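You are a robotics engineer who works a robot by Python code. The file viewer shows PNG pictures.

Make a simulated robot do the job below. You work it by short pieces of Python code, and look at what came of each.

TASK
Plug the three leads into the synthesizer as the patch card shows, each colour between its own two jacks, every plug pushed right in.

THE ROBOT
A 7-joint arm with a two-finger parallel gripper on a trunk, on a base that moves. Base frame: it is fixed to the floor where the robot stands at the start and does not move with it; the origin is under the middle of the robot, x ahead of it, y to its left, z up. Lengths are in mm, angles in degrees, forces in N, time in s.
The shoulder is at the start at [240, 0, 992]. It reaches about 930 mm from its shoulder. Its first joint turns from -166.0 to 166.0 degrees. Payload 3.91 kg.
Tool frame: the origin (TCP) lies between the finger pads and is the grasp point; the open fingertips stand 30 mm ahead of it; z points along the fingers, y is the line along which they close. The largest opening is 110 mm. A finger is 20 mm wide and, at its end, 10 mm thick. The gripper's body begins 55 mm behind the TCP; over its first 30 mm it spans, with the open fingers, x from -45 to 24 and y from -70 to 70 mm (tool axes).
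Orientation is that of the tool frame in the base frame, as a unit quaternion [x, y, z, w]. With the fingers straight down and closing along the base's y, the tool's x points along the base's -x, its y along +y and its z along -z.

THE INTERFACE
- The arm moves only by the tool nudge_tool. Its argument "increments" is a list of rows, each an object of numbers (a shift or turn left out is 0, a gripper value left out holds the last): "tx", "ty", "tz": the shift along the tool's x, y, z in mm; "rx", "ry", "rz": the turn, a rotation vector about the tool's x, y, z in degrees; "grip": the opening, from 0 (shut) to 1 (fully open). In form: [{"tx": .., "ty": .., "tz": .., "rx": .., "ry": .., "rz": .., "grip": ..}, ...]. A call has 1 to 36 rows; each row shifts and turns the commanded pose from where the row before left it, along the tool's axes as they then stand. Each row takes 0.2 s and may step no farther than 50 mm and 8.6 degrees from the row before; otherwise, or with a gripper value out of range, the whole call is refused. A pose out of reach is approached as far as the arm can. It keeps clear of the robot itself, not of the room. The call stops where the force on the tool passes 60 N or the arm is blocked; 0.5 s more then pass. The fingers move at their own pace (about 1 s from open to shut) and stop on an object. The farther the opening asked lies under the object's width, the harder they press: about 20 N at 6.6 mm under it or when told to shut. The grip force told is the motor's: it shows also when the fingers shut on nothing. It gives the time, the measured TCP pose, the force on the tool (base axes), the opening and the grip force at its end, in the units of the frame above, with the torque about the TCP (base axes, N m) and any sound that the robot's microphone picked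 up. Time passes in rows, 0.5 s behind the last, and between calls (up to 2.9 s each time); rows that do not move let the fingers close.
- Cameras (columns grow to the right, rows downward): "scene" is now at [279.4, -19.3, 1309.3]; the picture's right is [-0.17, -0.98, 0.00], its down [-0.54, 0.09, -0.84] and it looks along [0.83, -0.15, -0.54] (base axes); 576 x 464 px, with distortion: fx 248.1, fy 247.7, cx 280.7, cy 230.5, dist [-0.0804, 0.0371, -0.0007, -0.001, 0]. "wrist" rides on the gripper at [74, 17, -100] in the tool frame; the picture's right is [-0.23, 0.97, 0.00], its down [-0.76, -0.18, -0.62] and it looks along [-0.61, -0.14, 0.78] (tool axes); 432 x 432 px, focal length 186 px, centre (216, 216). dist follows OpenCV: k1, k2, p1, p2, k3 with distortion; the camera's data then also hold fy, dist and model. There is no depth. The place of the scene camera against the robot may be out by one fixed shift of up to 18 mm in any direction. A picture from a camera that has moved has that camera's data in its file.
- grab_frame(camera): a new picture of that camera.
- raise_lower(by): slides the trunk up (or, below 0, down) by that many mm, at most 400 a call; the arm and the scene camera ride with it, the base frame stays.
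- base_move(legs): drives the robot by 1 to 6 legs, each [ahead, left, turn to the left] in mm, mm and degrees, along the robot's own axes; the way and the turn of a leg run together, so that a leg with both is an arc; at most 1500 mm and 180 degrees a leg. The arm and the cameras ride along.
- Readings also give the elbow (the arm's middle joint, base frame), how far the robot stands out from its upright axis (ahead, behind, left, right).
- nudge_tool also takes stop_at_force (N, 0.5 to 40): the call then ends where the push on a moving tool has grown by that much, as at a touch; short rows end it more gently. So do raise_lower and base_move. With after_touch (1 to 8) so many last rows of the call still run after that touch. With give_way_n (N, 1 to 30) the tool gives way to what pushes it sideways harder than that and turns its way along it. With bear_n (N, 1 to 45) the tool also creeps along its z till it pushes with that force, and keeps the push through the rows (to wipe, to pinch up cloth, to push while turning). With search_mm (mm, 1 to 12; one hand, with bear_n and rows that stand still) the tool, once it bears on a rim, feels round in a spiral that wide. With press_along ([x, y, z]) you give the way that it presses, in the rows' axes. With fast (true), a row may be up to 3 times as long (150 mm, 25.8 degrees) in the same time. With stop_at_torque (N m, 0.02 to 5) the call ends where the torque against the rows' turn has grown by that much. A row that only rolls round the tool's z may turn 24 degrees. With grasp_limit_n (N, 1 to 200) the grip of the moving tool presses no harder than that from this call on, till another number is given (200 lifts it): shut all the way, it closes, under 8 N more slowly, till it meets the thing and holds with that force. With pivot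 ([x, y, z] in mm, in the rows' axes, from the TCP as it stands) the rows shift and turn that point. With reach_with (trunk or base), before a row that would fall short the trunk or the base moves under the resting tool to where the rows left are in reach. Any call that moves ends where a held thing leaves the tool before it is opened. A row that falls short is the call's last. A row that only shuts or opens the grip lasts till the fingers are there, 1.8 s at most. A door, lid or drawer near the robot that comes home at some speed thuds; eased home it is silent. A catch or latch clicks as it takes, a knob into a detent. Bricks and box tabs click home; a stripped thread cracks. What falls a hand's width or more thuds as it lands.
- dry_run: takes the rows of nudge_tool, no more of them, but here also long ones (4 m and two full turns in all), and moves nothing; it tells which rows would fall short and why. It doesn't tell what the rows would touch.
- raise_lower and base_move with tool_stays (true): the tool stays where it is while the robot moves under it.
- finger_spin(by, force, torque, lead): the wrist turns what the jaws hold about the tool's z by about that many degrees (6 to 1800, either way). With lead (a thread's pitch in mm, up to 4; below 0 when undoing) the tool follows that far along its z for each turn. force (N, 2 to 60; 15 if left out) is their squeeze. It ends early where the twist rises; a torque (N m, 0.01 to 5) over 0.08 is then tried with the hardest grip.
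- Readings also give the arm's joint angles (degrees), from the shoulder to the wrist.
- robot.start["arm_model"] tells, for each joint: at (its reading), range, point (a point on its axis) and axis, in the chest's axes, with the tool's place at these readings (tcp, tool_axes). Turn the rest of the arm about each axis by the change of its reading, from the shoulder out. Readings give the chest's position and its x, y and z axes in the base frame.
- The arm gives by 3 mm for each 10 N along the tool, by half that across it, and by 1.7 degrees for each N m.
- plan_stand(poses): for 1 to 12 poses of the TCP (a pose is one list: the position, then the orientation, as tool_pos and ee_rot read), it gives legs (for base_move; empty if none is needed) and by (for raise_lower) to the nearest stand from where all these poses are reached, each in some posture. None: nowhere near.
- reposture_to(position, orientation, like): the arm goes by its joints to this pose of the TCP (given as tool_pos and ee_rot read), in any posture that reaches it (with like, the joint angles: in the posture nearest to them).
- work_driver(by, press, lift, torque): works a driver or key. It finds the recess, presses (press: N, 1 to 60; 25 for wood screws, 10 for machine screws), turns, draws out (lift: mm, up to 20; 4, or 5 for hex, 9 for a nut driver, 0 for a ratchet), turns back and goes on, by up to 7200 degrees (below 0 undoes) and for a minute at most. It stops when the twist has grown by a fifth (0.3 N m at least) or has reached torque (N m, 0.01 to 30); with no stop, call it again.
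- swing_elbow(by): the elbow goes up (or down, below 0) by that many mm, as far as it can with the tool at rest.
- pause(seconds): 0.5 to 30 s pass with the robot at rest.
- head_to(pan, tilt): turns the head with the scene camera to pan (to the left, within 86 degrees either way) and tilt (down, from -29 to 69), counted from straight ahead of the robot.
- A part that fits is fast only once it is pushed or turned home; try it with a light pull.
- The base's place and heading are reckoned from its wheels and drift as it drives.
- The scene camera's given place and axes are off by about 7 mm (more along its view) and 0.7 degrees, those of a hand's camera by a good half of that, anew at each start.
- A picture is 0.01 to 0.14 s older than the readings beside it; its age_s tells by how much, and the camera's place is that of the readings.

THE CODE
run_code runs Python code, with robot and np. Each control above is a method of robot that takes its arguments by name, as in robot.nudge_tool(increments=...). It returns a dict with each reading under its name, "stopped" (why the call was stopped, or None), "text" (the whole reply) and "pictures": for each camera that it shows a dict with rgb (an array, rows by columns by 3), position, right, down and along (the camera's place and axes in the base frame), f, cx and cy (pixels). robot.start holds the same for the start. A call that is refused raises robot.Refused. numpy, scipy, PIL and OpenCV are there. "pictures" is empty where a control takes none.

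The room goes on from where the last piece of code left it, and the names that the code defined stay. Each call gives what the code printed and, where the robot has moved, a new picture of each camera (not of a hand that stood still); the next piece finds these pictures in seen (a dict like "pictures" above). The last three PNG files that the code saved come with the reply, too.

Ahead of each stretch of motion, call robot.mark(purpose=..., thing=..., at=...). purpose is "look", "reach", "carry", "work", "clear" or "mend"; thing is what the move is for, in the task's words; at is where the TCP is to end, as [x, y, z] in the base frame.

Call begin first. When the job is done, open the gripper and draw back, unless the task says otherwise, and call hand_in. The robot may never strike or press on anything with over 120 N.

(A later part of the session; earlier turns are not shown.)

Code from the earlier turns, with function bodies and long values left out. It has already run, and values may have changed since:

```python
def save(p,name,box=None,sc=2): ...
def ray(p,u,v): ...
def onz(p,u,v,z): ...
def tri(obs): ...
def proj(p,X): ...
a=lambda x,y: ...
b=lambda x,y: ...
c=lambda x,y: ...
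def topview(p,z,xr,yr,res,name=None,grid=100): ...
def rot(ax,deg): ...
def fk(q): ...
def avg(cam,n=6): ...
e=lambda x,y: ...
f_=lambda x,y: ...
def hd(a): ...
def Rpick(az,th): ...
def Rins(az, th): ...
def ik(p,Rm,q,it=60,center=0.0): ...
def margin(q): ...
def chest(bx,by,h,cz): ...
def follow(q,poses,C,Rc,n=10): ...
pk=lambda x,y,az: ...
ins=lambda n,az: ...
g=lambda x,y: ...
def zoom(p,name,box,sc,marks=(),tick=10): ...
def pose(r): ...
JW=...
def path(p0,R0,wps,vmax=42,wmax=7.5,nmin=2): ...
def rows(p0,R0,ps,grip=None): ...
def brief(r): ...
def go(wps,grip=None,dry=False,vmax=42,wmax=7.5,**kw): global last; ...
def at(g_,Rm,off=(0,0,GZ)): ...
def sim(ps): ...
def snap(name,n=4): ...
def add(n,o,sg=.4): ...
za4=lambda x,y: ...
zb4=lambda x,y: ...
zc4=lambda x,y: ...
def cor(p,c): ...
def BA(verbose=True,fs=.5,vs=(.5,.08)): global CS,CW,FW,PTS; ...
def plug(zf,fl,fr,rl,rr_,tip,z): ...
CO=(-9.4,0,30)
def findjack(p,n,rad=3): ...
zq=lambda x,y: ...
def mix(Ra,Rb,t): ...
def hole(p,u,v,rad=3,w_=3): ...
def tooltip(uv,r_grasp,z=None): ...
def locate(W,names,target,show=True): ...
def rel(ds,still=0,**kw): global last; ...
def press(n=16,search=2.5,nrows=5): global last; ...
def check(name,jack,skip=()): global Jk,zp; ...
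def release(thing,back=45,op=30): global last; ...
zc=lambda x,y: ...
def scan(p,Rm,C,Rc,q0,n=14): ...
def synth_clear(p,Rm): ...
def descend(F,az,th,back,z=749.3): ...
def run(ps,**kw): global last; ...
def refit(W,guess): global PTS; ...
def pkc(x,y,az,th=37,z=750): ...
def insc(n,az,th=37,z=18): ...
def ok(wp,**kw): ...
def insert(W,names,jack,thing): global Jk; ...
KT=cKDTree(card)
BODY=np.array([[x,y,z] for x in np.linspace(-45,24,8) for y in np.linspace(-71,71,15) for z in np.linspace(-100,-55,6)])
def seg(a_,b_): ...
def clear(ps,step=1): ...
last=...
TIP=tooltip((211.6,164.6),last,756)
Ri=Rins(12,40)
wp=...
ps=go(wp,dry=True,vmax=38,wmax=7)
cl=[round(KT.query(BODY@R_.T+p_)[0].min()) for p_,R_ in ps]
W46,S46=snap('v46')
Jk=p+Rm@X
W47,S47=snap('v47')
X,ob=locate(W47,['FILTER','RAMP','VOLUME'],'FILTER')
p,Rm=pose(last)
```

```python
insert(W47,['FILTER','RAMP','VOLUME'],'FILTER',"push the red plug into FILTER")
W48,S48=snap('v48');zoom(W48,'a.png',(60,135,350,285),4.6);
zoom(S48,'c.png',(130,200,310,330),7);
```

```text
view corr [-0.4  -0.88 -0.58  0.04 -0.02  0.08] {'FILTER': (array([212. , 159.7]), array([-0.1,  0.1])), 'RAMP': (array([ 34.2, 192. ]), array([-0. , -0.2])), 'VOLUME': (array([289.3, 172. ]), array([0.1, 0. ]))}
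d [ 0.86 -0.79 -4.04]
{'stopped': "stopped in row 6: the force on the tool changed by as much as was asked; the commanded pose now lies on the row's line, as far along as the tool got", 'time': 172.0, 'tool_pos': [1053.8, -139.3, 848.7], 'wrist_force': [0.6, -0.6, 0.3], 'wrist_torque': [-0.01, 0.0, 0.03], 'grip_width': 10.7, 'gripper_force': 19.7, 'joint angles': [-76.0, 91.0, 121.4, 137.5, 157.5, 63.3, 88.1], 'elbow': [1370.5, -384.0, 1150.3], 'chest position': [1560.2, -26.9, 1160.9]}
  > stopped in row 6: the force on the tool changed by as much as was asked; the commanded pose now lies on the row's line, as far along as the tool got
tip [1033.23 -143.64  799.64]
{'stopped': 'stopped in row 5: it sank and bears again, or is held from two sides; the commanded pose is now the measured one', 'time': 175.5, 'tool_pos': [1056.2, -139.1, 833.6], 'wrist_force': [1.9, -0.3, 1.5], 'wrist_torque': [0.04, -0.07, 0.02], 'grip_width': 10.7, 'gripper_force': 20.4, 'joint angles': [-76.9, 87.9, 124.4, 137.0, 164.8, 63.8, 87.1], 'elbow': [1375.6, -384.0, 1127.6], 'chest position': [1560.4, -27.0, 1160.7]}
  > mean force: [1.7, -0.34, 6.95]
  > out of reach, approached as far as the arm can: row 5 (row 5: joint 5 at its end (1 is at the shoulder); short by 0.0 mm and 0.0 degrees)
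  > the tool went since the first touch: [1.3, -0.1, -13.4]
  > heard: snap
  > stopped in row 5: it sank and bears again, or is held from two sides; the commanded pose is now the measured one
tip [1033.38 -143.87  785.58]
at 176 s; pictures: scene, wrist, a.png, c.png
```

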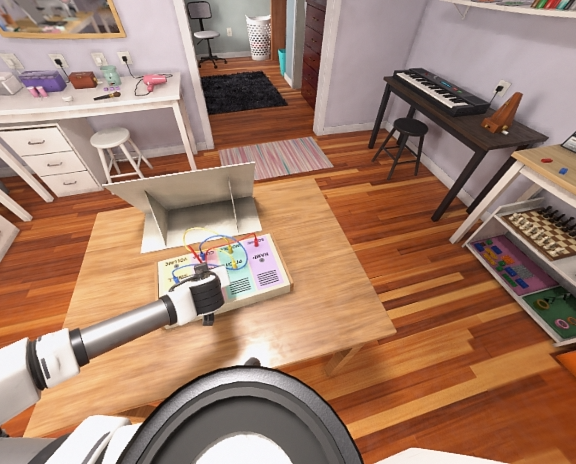

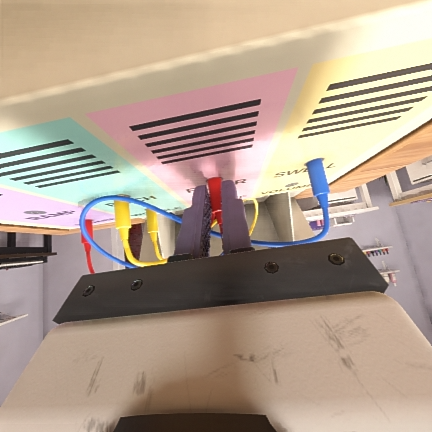

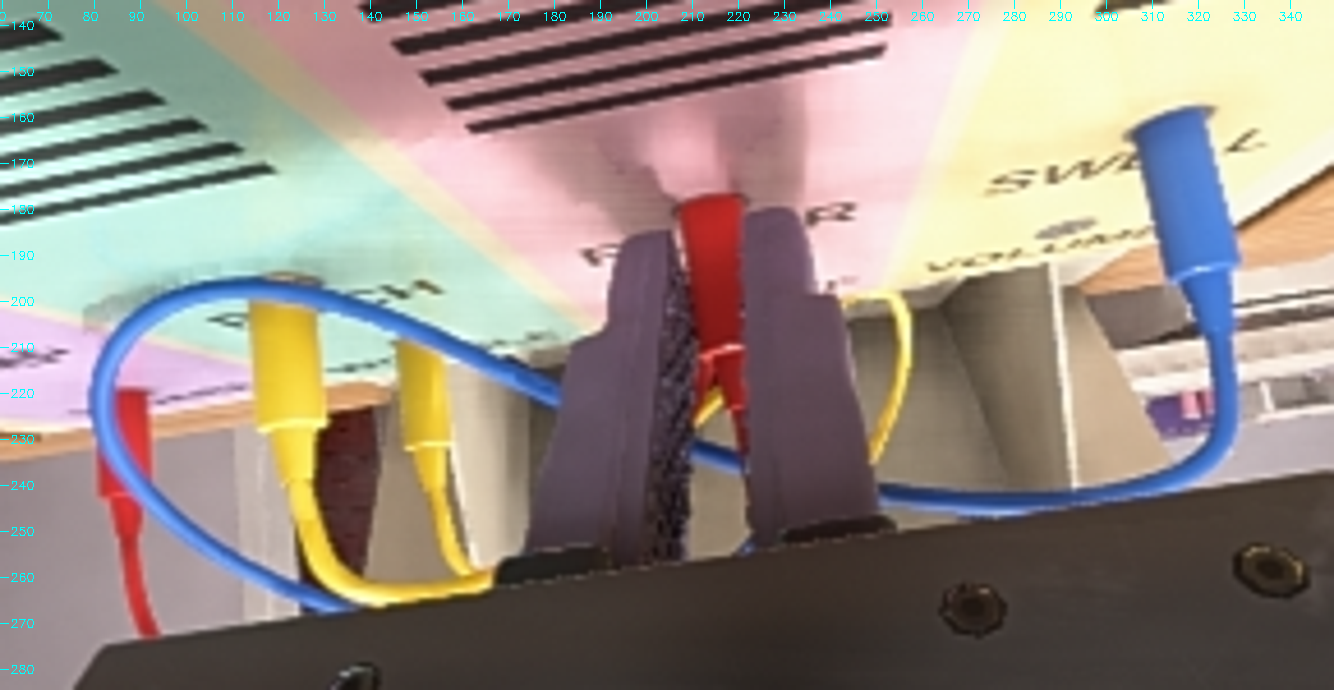

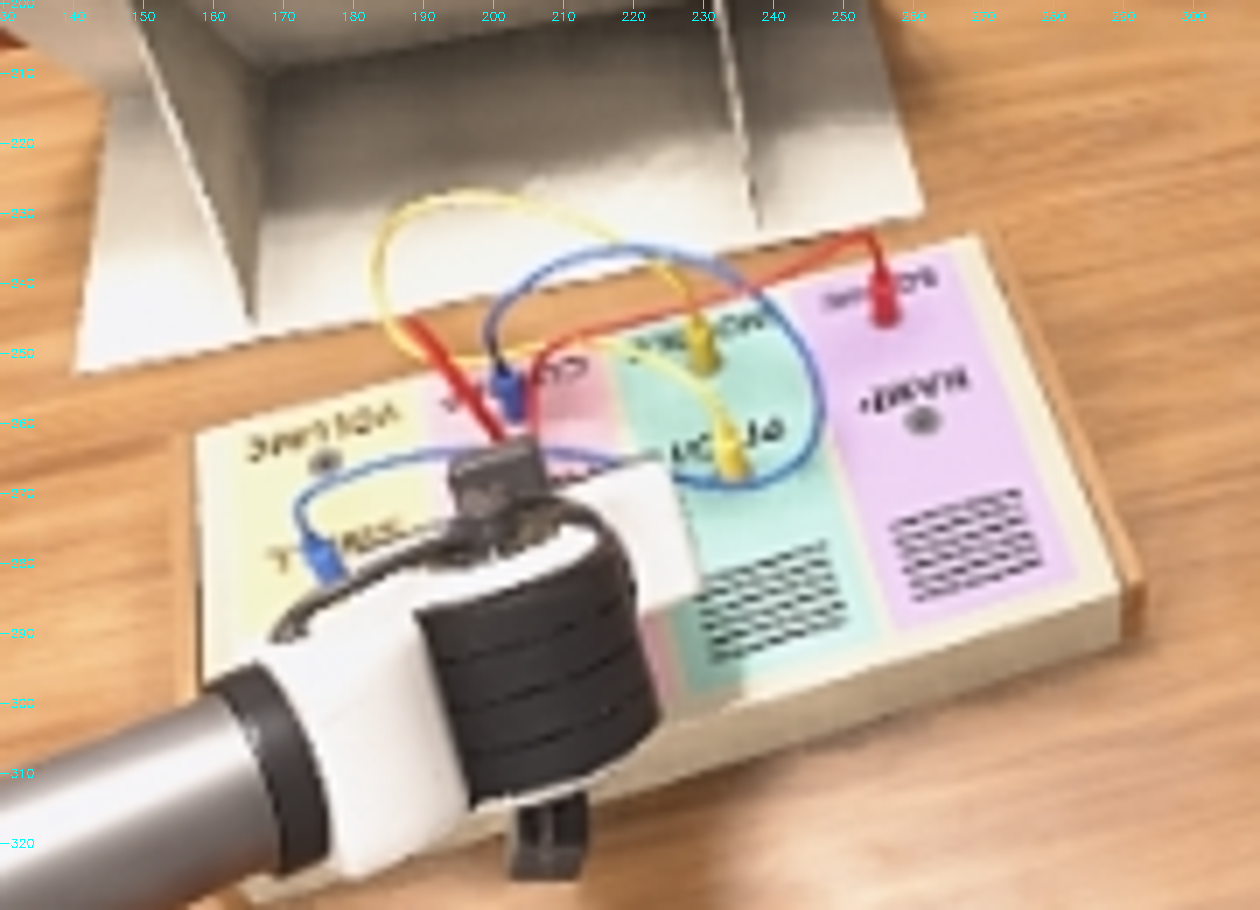

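```python
print(robot.dry_run(increments=[{'tz':-8},{'tz':-16},{'tz':-16}])['text'])
release("red plug in FILTER",back=40)
W49,S49=snap('v49');zoom(cor(W49,CW),'a.png',(70,125,330,275),5.2,marks=[PTS[n]+[0,0,dz] for n in JW for dz in (-1.5,26.5) if n not in('RAMP','VOLUME')]);
zoom(S49,'c.png',(130,200,310,330),7);
```

```text
every row is in reach
{'stopped': None, 'time': 177.2, 'tool_pos': [1084.0, -134.7, 862.8], 'wrist_force': [-0.1, -0.8, 0.2], 'wrist_torque': [-0.01, -0.01, 0.02], 'grip_width': 29.6, 'gripper_force': 0.0, 'joint angles': [-88.6, 76.3, 118.2, 143.5, 162.4, 70.9, 104.6], 'elbow': [1450.0, -384.2, 1060.0], 'chest position': [1560.0, -26.8, 1160.9]}
at 177 s; pictures: scene, wrist, a.png, c.png
```

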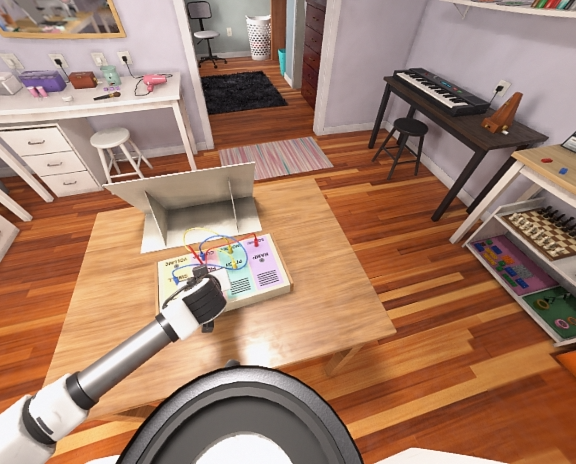

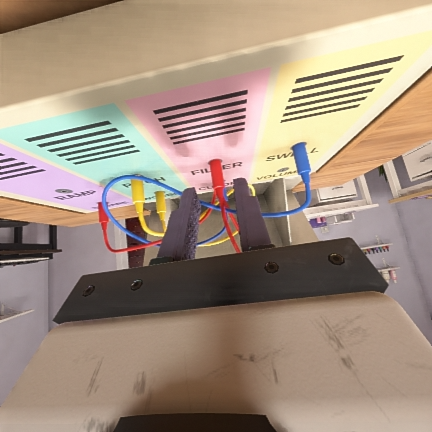

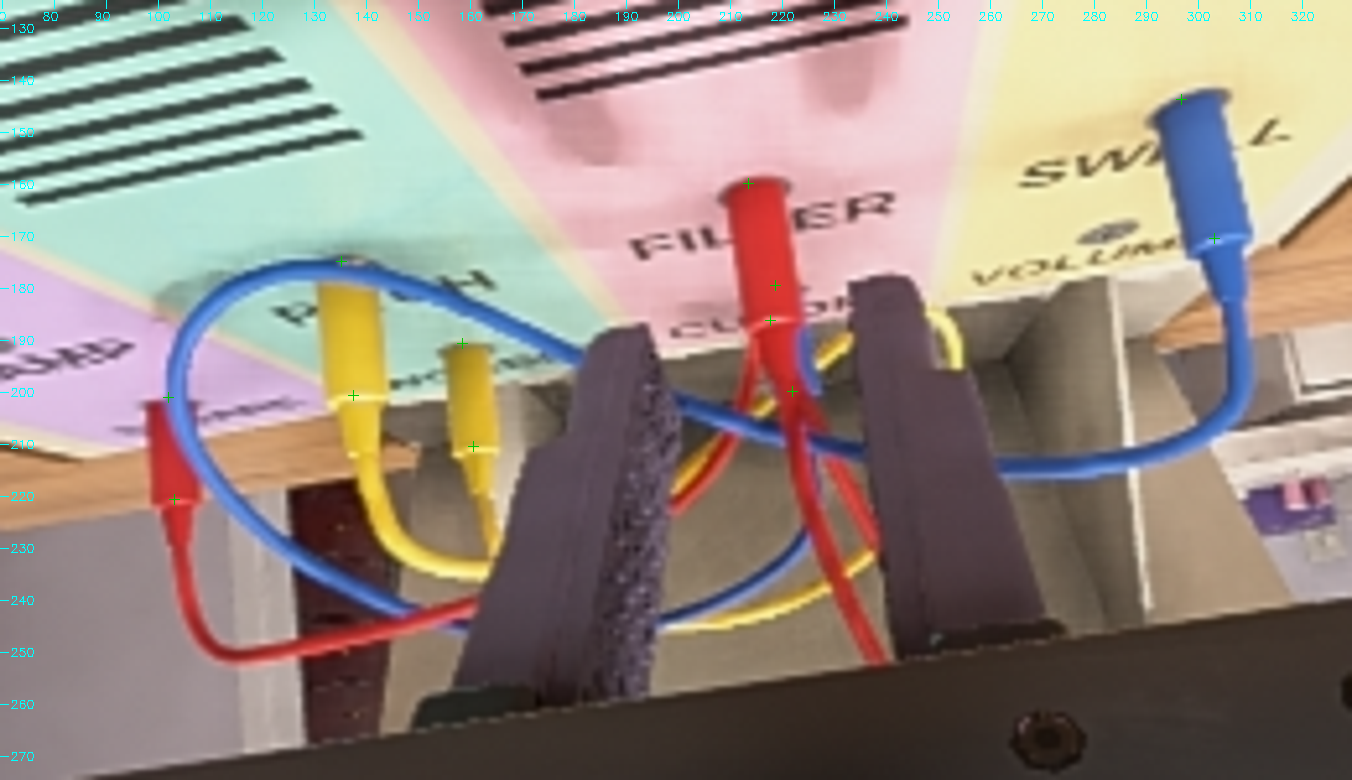

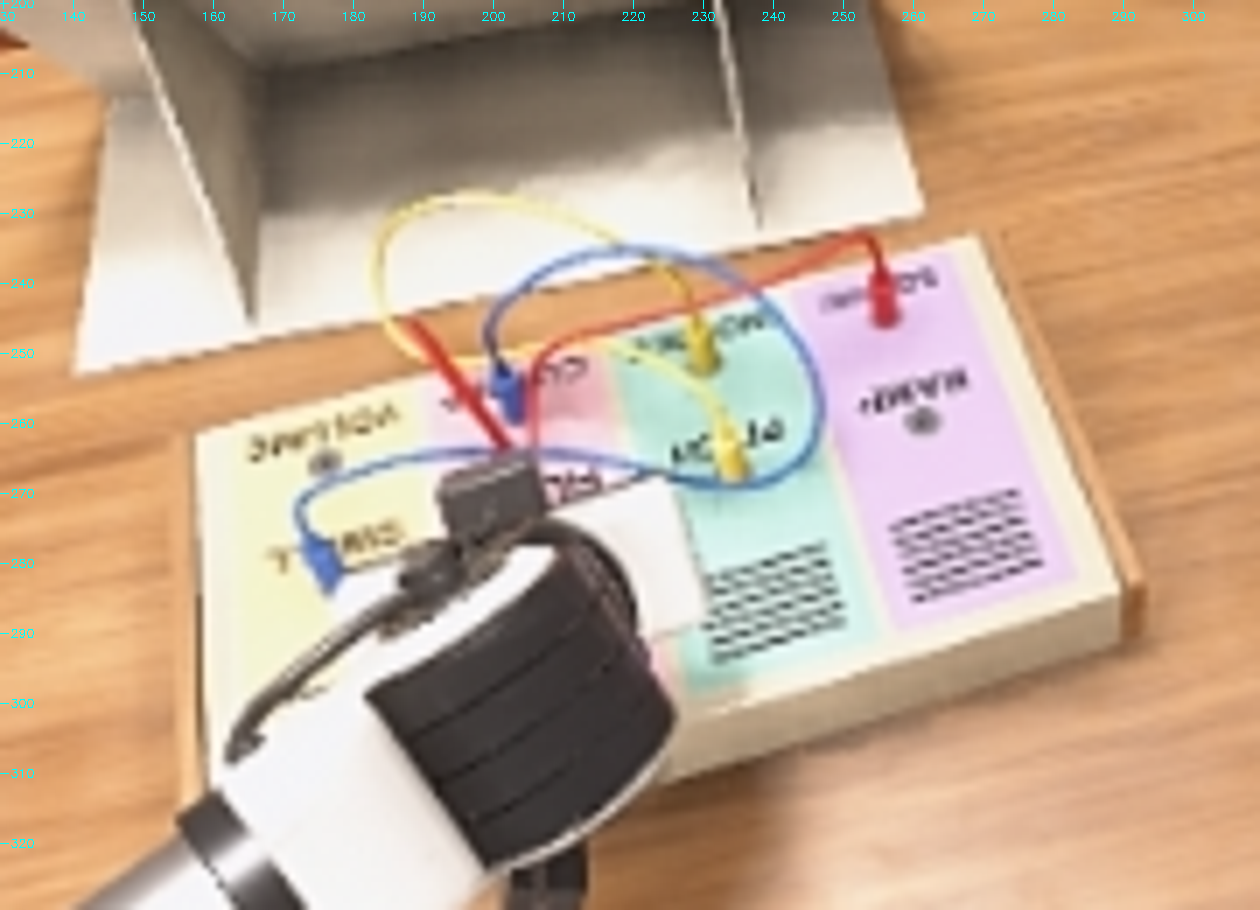

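```python
wp=[at([1085,-175,905],Rpick(10,114),CO),at([1140,-270,1020],Rpick(8,95),CO)]
go(wp,dry=True); assert ok(wp)
robot.mark(purpose="clear",thing="patched synthesizer",at=[float(x) for x in wp[-1][0]])
go(wp,grip={3:110})
W50,S50=snap('v50');zoom(W50,'a.png',(20,120,280,290),5);
zoom(S50,'c.png',(95,150,320,330),5.5);
```

```text
8 every row is in reach
{'stopped': None, 'time': 179.3, 'tool_pos': [1153.0, -266.1, 1048.3], 'wrist_force': [-0.5, -0.4, -0.7], 'wrist_torque': [0.02, -0.02, 0.02], 'grip_width': 110.0, 'gripper_force': 0.1, 'joint angles': [-99.5, 101.8, 80.0, 127.7, 77.4, 86.0, 146.8], 'elbow': [1512.5, -384.7, 1239.2], 'chest position': [1560.1, -26.9, 1160.7]}
rows 8 err [ 1.14  2.23 -0.77] [0.11 0.3  0.26]
at 179 s; pictures: scene, wrist, a.png, c.png
```

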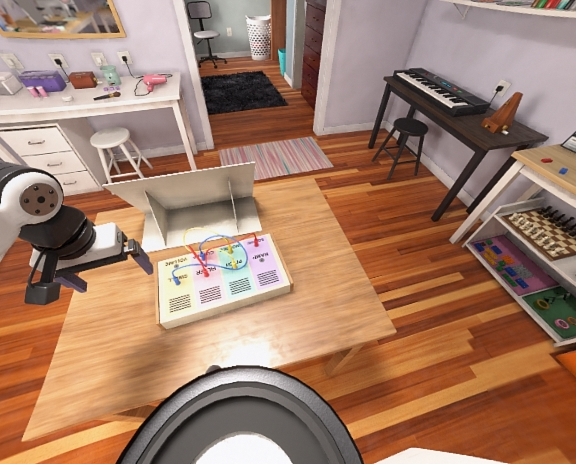

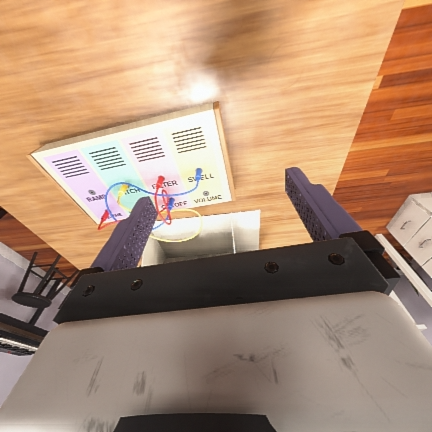

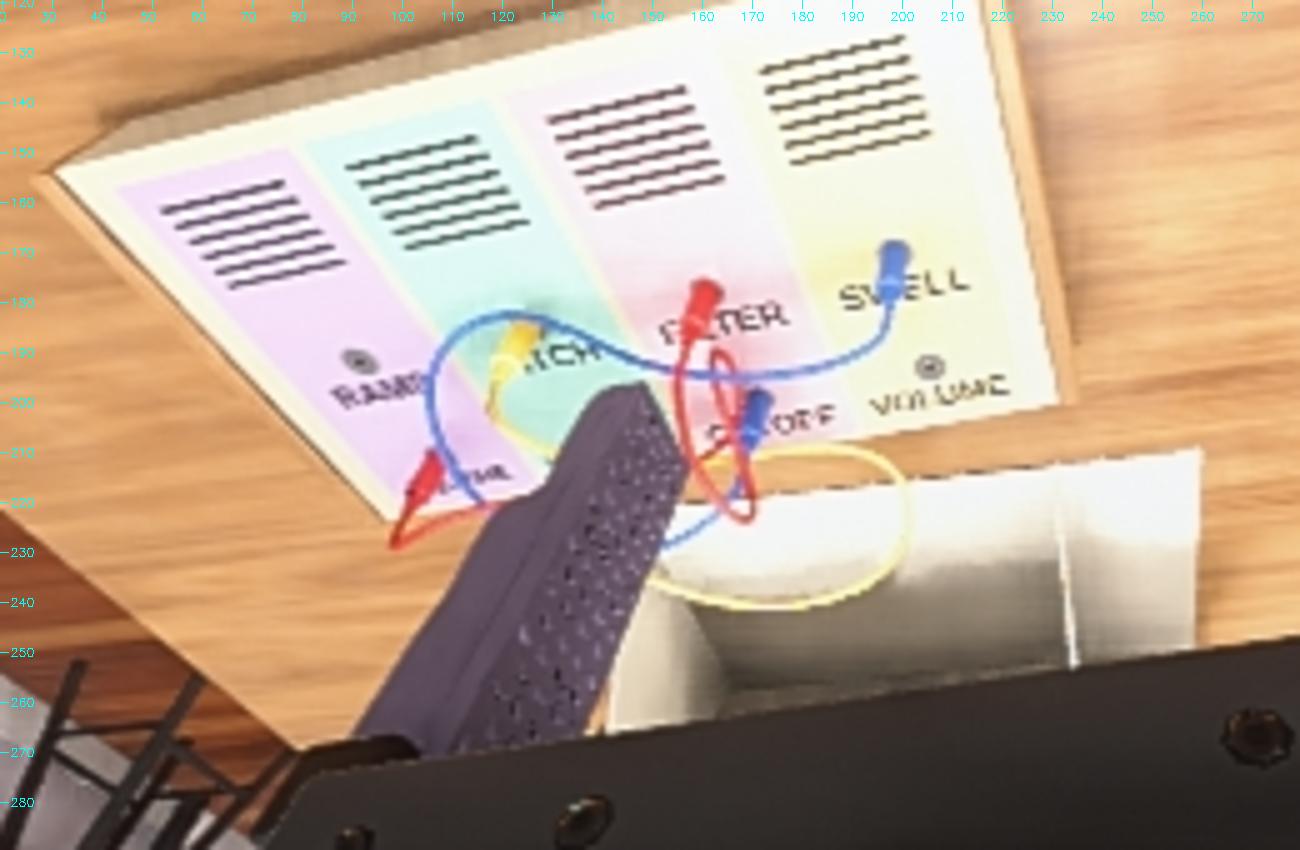

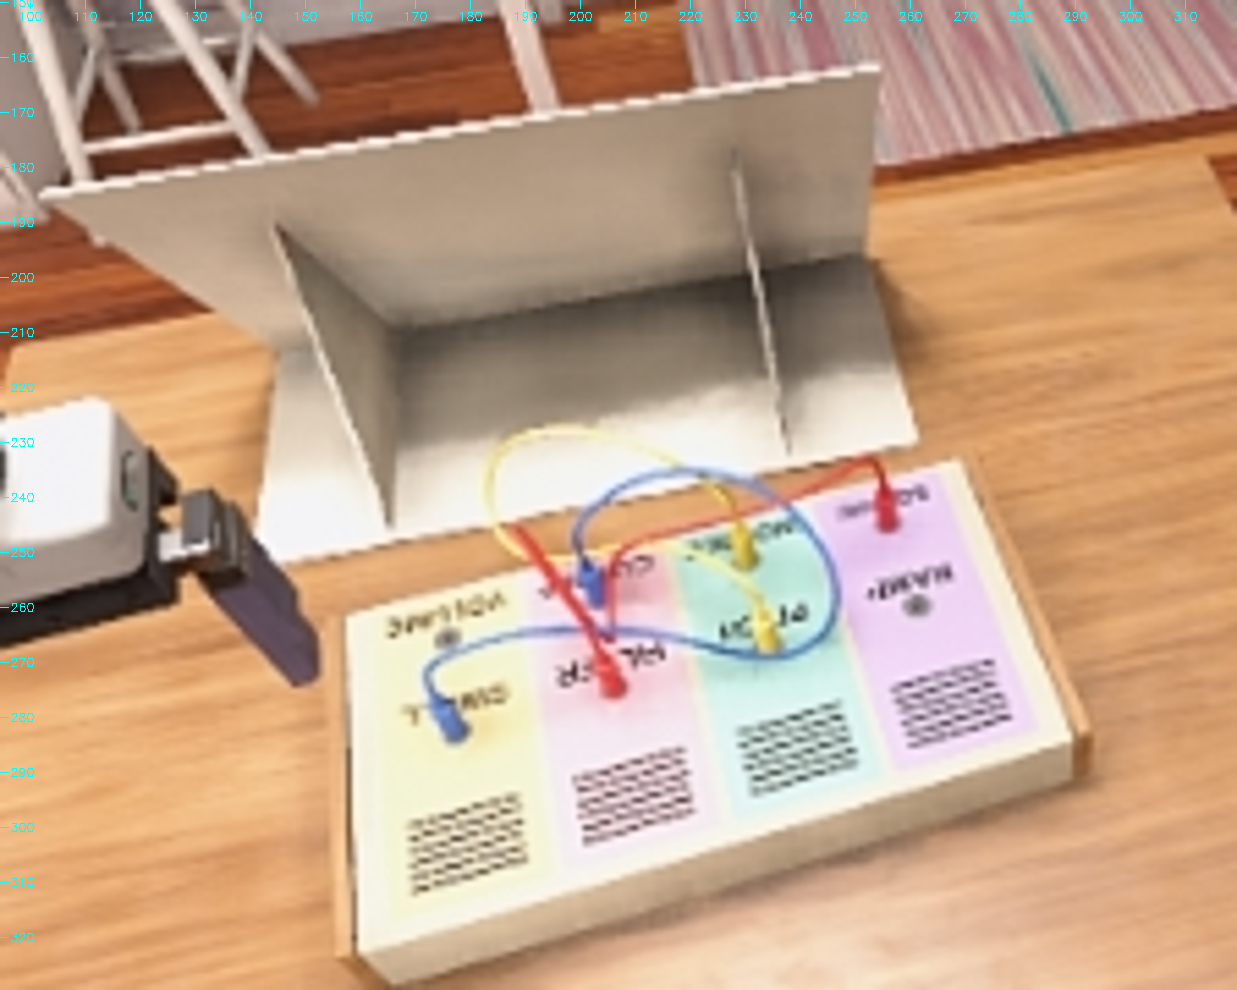

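Request:
hand_in()

```text
Handed in.
```

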